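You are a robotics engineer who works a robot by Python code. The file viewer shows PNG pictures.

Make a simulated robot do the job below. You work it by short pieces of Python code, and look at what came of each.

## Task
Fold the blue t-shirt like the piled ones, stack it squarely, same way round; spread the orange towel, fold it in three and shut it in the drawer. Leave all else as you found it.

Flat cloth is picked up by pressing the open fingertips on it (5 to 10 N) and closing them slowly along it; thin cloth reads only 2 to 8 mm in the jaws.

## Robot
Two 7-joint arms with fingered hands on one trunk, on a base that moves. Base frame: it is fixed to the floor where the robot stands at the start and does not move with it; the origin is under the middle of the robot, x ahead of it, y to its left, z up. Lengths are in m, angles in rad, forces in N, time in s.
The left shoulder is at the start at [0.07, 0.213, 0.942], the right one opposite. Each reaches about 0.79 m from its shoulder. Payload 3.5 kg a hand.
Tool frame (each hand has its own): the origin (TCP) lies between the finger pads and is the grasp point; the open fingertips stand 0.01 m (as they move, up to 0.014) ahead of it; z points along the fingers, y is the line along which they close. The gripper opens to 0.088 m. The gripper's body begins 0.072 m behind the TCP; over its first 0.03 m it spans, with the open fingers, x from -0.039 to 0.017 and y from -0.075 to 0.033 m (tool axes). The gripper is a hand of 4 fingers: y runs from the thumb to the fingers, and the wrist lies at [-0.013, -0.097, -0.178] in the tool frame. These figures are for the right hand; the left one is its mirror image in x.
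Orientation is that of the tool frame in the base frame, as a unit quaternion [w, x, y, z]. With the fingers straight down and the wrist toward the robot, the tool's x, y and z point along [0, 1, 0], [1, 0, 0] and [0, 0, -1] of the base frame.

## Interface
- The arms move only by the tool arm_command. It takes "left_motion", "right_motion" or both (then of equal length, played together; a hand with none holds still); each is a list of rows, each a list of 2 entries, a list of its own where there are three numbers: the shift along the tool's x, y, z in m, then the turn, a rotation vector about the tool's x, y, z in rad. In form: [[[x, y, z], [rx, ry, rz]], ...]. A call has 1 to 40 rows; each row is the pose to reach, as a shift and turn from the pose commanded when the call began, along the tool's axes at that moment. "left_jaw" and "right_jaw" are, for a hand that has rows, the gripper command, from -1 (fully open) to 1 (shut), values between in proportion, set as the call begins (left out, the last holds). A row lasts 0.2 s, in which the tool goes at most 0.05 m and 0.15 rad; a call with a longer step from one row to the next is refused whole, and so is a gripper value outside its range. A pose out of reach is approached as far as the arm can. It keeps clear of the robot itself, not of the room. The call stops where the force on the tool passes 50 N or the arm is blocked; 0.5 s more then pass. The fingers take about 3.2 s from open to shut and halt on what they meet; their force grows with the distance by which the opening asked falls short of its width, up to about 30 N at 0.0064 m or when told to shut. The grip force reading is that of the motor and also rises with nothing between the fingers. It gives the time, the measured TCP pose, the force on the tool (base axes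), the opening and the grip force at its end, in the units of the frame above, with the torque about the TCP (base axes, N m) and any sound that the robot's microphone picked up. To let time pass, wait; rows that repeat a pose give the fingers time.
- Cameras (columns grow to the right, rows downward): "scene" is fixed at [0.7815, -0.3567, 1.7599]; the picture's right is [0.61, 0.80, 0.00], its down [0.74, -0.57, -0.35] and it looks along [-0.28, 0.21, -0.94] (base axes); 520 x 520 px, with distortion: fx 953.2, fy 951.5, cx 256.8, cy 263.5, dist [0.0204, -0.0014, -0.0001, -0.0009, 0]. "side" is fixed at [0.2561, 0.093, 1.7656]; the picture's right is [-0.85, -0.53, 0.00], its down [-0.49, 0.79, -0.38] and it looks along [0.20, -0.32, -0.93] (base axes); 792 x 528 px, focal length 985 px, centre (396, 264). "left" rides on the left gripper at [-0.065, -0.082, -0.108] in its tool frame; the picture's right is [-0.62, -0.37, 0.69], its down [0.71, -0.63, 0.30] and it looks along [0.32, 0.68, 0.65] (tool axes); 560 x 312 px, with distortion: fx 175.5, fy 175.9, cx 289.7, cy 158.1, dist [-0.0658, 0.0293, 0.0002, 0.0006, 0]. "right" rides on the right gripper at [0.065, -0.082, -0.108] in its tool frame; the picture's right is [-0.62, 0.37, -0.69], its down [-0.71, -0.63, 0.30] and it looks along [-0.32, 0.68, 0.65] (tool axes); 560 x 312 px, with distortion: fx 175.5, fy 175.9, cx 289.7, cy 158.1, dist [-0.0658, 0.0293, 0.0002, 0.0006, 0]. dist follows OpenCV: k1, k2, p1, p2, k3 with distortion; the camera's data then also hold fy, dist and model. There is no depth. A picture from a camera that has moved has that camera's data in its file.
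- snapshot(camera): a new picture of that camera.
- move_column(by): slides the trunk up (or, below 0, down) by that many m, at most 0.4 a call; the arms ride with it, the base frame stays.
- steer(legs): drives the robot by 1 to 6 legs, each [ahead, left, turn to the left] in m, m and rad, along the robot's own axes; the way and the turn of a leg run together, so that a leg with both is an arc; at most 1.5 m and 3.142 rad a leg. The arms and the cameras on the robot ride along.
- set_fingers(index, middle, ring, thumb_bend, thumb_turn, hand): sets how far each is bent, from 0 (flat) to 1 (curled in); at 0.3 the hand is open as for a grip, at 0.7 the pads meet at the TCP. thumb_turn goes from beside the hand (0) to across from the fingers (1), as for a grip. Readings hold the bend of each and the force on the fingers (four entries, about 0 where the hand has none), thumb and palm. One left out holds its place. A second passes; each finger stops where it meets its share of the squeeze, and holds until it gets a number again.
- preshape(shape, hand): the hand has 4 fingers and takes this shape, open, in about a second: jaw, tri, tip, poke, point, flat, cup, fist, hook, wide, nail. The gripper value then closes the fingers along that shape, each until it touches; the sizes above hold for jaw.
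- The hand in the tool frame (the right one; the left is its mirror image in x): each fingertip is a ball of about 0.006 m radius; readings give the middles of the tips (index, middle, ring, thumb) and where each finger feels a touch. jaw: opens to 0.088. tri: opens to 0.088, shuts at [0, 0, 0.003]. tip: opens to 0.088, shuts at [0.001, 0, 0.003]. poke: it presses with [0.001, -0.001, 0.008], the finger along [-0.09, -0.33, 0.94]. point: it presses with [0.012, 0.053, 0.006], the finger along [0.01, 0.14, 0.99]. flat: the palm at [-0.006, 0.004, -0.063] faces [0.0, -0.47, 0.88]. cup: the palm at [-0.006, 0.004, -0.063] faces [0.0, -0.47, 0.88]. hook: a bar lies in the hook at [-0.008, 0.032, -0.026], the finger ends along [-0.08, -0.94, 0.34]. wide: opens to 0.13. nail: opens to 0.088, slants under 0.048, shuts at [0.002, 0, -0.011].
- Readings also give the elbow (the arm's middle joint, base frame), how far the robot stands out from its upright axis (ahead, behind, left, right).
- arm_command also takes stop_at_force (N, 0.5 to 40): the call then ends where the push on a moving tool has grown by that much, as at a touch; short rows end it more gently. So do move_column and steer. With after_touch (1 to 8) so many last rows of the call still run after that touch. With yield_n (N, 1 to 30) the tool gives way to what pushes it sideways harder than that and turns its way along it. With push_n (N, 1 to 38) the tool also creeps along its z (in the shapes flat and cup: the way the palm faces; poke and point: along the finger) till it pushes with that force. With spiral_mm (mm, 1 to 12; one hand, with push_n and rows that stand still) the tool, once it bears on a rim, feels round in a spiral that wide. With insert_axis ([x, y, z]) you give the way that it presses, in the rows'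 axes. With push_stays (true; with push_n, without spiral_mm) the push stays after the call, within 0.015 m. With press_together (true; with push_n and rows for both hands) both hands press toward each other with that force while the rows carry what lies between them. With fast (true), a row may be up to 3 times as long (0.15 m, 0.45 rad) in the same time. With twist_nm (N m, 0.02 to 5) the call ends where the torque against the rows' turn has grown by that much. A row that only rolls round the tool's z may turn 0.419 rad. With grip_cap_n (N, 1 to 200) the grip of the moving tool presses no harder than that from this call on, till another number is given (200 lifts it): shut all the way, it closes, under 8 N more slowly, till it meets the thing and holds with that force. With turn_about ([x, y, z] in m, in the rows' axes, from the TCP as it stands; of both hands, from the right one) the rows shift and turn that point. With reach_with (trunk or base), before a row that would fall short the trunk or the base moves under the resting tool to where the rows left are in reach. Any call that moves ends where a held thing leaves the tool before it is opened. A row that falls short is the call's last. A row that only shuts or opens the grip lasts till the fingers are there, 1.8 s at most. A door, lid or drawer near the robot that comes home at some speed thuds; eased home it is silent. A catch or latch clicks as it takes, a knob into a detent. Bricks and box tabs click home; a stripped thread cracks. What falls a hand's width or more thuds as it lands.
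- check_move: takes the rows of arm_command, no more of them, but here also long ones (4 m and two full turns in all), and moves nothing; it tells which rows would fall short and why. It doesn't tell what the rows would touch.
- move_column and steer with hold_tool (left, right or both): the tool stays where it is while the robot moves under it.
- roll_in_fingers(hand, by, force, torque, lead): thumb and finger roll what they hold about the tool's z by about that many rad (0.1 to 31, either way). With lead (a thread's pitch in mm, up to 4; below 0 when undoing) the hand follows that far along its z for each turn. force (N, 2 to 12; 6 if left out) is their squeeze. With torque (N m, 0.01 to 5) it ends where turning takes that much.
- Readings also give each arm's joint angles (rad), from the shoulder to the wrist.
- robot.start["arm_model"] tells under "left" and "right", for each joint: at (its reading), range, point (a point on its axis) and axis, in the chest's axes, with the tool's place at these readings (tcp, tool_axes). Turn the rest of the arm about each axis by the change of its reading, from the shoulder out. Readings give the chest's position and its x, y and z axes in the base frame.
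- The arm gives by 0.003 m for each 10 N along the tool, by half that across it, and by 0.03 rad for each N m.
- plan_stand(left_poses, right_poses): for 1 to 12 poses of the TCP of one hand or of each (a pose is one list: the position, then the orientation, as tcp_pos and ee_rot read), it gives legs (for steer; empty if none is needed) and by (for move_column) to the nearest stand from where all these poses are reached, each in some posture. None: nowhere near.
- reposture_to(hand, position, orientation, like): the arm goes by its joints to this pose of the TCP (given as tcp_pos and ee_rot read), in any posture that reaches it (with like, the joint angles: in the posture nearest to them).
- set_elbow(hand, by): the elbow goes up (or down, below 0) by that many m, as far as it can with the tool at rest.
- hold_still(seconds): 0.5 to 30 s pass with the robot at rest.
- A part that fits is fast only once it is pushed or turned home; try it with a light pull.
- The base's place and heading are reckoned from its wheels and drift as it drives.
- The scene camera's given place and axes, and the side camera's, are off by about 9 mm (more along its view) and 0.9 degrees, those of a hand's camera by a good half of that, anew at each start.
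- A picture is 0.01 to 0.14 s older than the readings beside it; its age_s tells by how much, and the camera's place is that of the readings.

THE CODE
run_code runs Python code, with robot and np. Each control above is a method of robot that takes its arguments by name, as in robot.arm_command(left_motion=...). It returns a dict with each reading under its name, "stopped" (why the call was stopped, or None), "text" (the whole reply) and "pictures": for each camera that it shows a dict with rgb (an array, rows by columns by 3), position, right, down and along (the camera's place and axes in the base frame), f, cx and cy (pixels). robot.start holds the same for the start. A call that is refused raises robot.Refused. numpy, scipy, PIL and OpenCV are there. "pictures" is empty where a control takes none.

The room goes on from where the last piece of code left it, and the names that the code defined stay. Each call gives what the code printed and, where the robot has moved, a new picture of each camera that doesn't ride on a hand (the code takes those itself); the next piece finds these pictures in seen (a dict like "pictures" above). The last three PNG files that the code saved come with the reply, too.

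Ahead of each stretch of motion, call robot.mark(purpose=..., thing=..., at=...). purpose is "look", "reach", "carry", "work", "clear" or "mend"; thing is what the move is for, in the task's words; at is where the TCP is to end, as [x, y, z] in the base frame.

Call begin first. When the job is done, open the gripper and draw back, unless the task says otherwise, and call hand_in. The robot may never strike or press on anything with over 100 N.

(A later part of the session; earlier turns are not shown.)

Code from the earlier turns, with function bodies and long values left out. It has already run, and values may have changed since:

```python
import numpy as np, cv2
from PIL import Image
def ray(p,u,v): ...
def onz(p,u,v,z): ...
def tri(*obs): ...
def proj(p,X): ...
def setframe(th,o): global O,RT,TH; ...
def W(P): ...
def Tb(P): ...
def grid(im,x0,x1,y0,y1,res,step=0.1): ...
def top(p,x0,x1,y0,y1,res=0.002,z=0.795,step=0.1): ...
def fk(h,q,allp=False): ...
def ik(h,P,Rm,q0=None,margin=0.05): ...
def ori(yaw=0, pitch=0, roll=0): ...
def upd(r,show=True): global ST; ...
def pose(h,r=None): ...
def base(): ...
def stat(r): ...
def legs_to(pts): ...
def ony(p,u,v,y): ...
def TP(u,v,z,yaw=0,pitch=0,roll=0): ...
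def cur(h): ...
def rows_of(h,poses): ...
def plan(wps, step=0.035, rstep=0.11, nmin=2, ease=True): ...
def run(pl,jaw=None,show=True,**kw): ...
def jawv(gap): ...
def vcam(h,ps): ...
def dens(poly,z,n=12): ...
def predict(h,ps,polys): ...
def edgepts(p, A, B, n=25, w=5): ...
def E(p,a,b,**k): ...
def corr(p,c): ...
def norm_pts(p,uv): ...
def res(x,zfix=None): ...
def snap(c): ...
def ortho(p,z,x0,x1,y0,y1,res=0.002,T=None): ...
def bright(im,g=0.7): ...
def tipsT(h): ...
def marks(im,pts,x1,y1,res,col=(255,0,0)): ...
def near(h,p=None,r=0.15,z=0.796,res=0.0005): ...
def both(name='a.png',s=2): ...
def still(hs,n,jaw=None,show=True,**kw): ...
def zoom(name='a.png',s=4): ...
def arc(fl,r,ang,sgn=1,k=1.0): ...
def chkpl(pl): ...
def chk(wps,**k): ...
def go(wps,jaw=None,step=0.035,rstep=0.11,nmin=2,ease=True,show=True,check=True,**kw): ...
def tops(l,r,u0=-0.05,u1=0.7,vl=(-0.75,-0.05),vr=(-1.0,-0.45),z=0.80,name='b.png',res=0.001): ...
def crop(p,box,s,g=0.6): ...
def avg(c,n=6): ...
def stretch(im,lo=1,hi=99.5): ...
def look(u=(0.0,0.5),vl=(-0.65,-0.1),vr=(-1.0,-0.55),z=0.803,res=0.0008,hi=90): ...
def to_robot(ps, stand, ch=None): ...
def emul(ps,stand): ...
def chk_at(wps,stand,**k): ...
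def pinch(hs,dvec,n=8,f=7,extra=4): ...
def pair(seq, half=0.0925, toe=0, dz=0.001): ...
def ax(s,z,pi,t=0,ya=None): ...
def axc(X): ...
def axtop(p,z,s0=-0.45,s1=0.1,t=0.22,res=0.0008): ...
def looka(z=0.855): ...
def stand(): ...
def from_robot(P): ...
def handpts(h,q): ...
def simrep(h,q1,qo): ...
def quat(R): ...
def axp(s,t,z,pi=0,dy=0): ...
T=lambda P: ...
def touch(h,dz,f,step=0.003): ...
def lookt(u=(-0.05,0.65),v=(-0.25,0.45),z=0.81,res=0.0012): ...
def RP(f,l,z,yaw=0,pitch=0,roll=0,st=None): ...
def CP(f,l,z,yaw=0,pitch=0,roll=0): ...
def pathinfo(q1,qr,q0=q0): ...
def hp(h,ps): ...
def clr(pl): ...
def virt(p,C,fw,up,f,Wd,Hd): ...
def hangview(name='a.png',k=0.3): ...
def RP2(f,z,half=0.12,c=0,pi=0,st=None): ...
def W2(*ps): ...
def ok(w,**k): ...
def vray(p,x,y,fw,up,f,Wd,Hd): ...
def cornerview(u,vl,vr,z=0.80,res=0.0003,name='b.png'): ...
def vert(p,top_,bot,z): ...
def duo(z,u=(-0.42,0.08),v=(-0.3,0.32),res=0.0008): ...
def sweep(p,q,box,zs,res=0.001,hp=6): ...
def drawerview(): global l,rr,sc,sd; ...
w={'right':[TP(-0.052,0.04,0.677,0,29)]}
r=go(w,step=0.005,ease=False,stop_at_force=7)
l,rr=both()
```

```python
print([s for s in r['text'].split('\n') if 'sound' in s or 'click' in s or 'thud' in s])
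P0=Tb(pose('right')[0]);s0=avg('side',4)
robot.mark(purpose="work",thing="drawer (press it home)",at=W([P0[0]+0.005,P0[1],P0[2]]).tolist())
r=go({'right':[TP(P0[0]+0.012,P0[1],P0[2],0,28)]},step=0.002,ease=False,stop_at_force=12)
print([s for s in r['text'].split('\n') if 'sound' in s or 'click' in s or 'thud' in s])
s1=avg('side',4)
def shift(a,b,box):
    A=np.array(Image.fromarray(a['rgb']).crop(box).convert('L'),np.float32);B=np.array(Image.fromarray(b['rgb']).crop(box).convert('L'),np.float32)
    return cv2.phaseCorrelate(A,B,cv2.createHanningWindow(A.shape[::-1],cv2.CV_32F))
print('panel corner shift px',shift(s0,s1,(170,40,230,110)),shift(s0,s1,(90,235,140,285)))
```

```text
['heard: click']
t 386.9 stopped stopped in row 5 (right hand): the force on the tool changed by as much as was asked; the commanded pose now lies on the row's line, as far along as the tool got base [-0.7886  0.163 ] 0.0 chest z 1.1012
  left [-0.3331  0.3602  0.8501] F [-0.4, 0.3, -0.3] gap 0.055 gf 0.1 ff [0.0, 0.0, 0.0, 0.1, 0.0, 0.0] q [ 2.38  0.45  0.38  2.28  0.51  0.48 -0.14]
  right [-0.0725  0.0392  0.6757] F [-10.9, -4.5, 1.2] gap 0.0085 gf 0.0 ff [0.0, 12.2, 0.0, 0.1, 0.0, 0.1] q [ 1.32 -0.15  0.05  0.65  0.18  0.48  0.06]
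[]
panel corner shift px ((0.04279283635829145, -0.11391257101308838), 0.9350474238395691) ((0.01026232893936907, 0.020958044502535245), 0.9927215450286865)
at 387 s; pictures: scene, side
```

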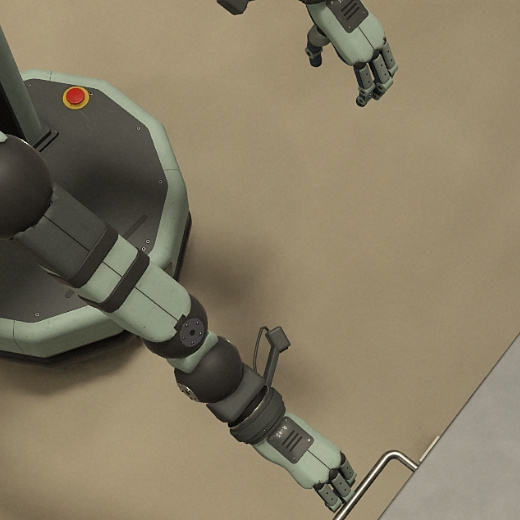

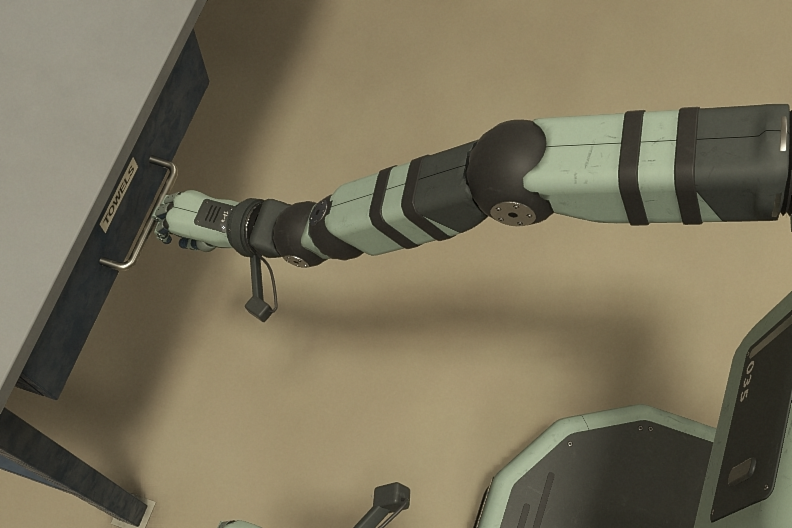

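```python
w={'right':[TP(-0.17,0.035,0.685,0,20),TP(-0.27,0.01,0.78,0,8),TP(-0.31,-0.01,0.87,0,3)]}
robot.mark(purpose="clear",thing="drawer (hands clear)",at=w['right'][-1][0].tolist())
pl=plan(w,step=0.022,ease=False);print(chkpl(pl))
N=len(pl['right']);pl['left']=[cur('left')]*N
r=run(pl,jaw={'right':-1,'left':-1})
print([s for s in r['text'].split('\n') if 'heard' in s])
s2=avg('side',4);print('panel shift px',shift(s0,s2,(170,40,230,110)),shift(s0,s2,(20,360,80,410)))
l,rr=both()
```

```text
every row is in reach
t 391.5 stopped None base [-0.7886  0.163 ] 0.0 chest z 1.1014
  left [-0.3329  0.3606  0.8501] F [-0.4, 0.2, -0.2] gap 0.0816 gf 0.2 ff [0.0, 0.0, 0.1, 0.1, 0.1, 0.1] q [ 2.38  0.45  0.38  2.28  0.51  0.49 -0.14]
  right [-0.3061 -0.0106  0.8727] F [0.1, 0.2, 0.2] gap 0.083 gf 0.0 ff [0.0, 0.1, 0.1, 0.0, 0.0, 0.0] q [2.5  0.01 0.13 2.23 0.13 0.42 0.07]
[]
panel shift px ((-0.009331447493860168, -0.0014079134931748172), 0.9562824478855839) ((0.03303810624423775, -0.0653176530718369), 0.9907495613098145)
at 392 s; pictures: scene, side, a.png
```

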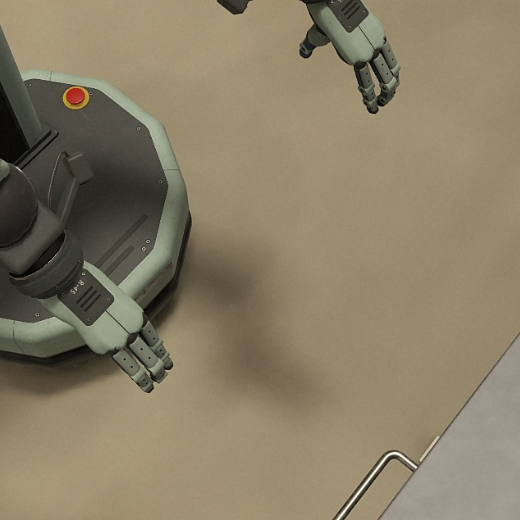

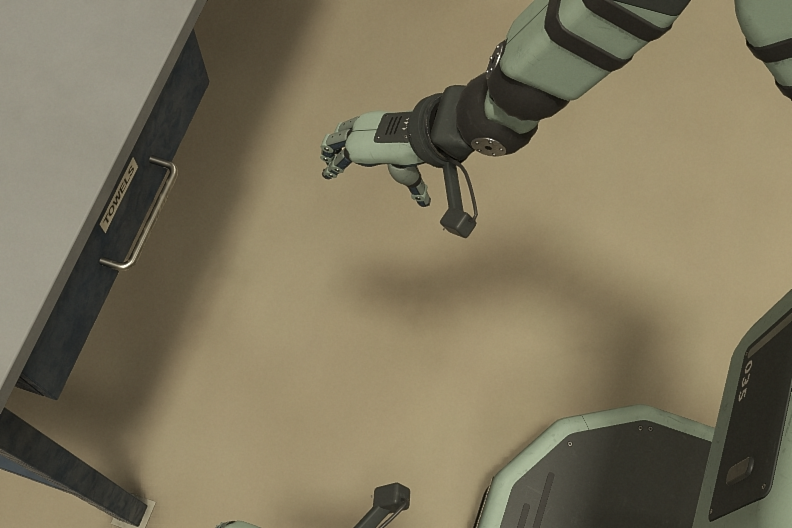

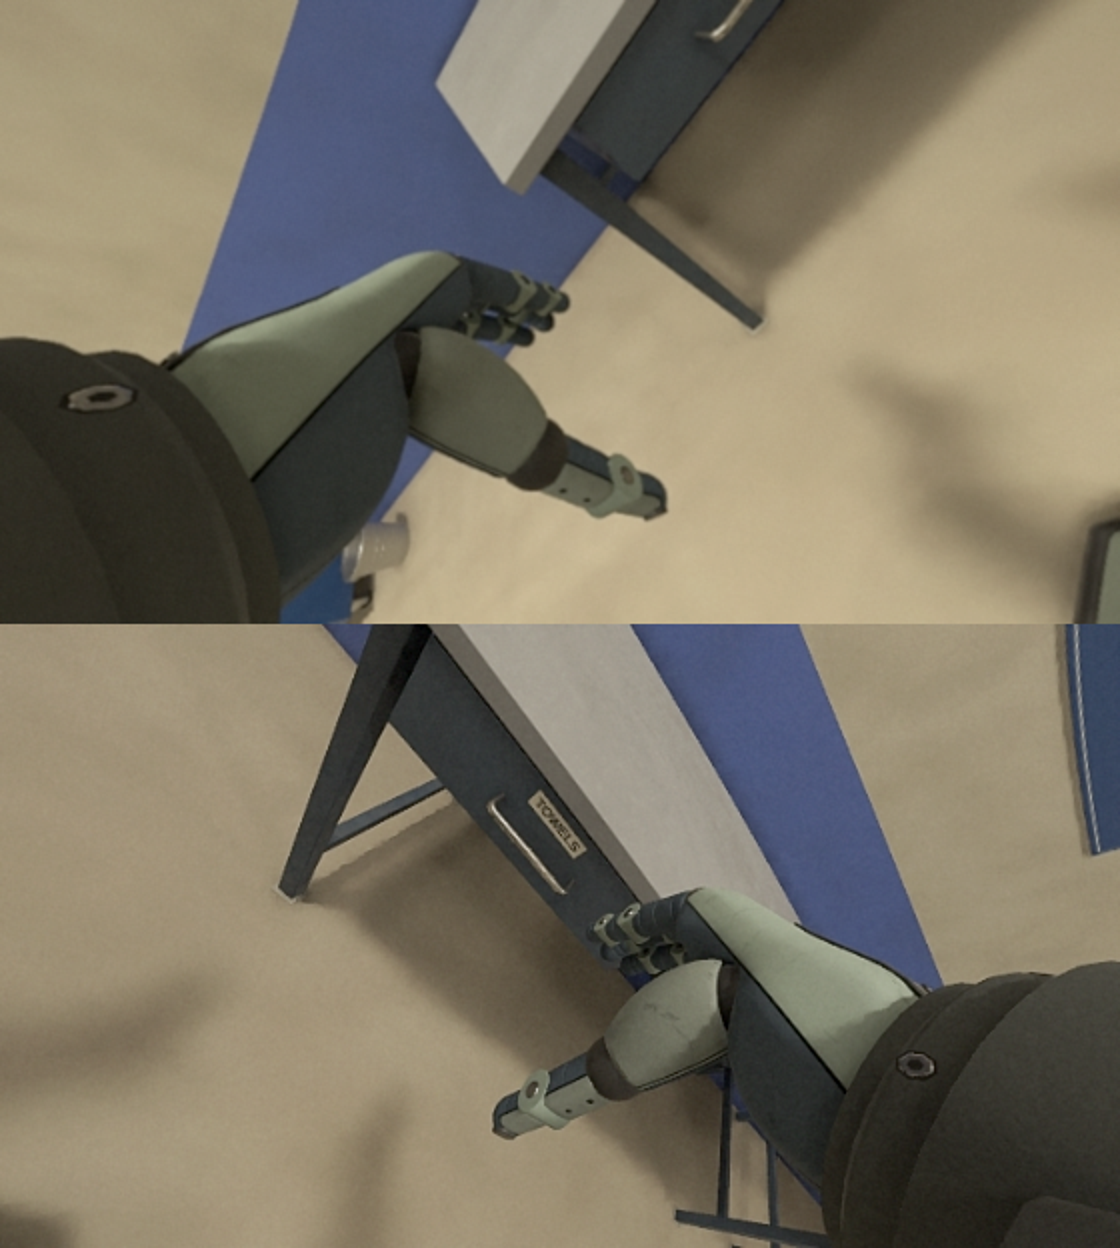

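Request:
hand_in()

```text
Handed in.
```

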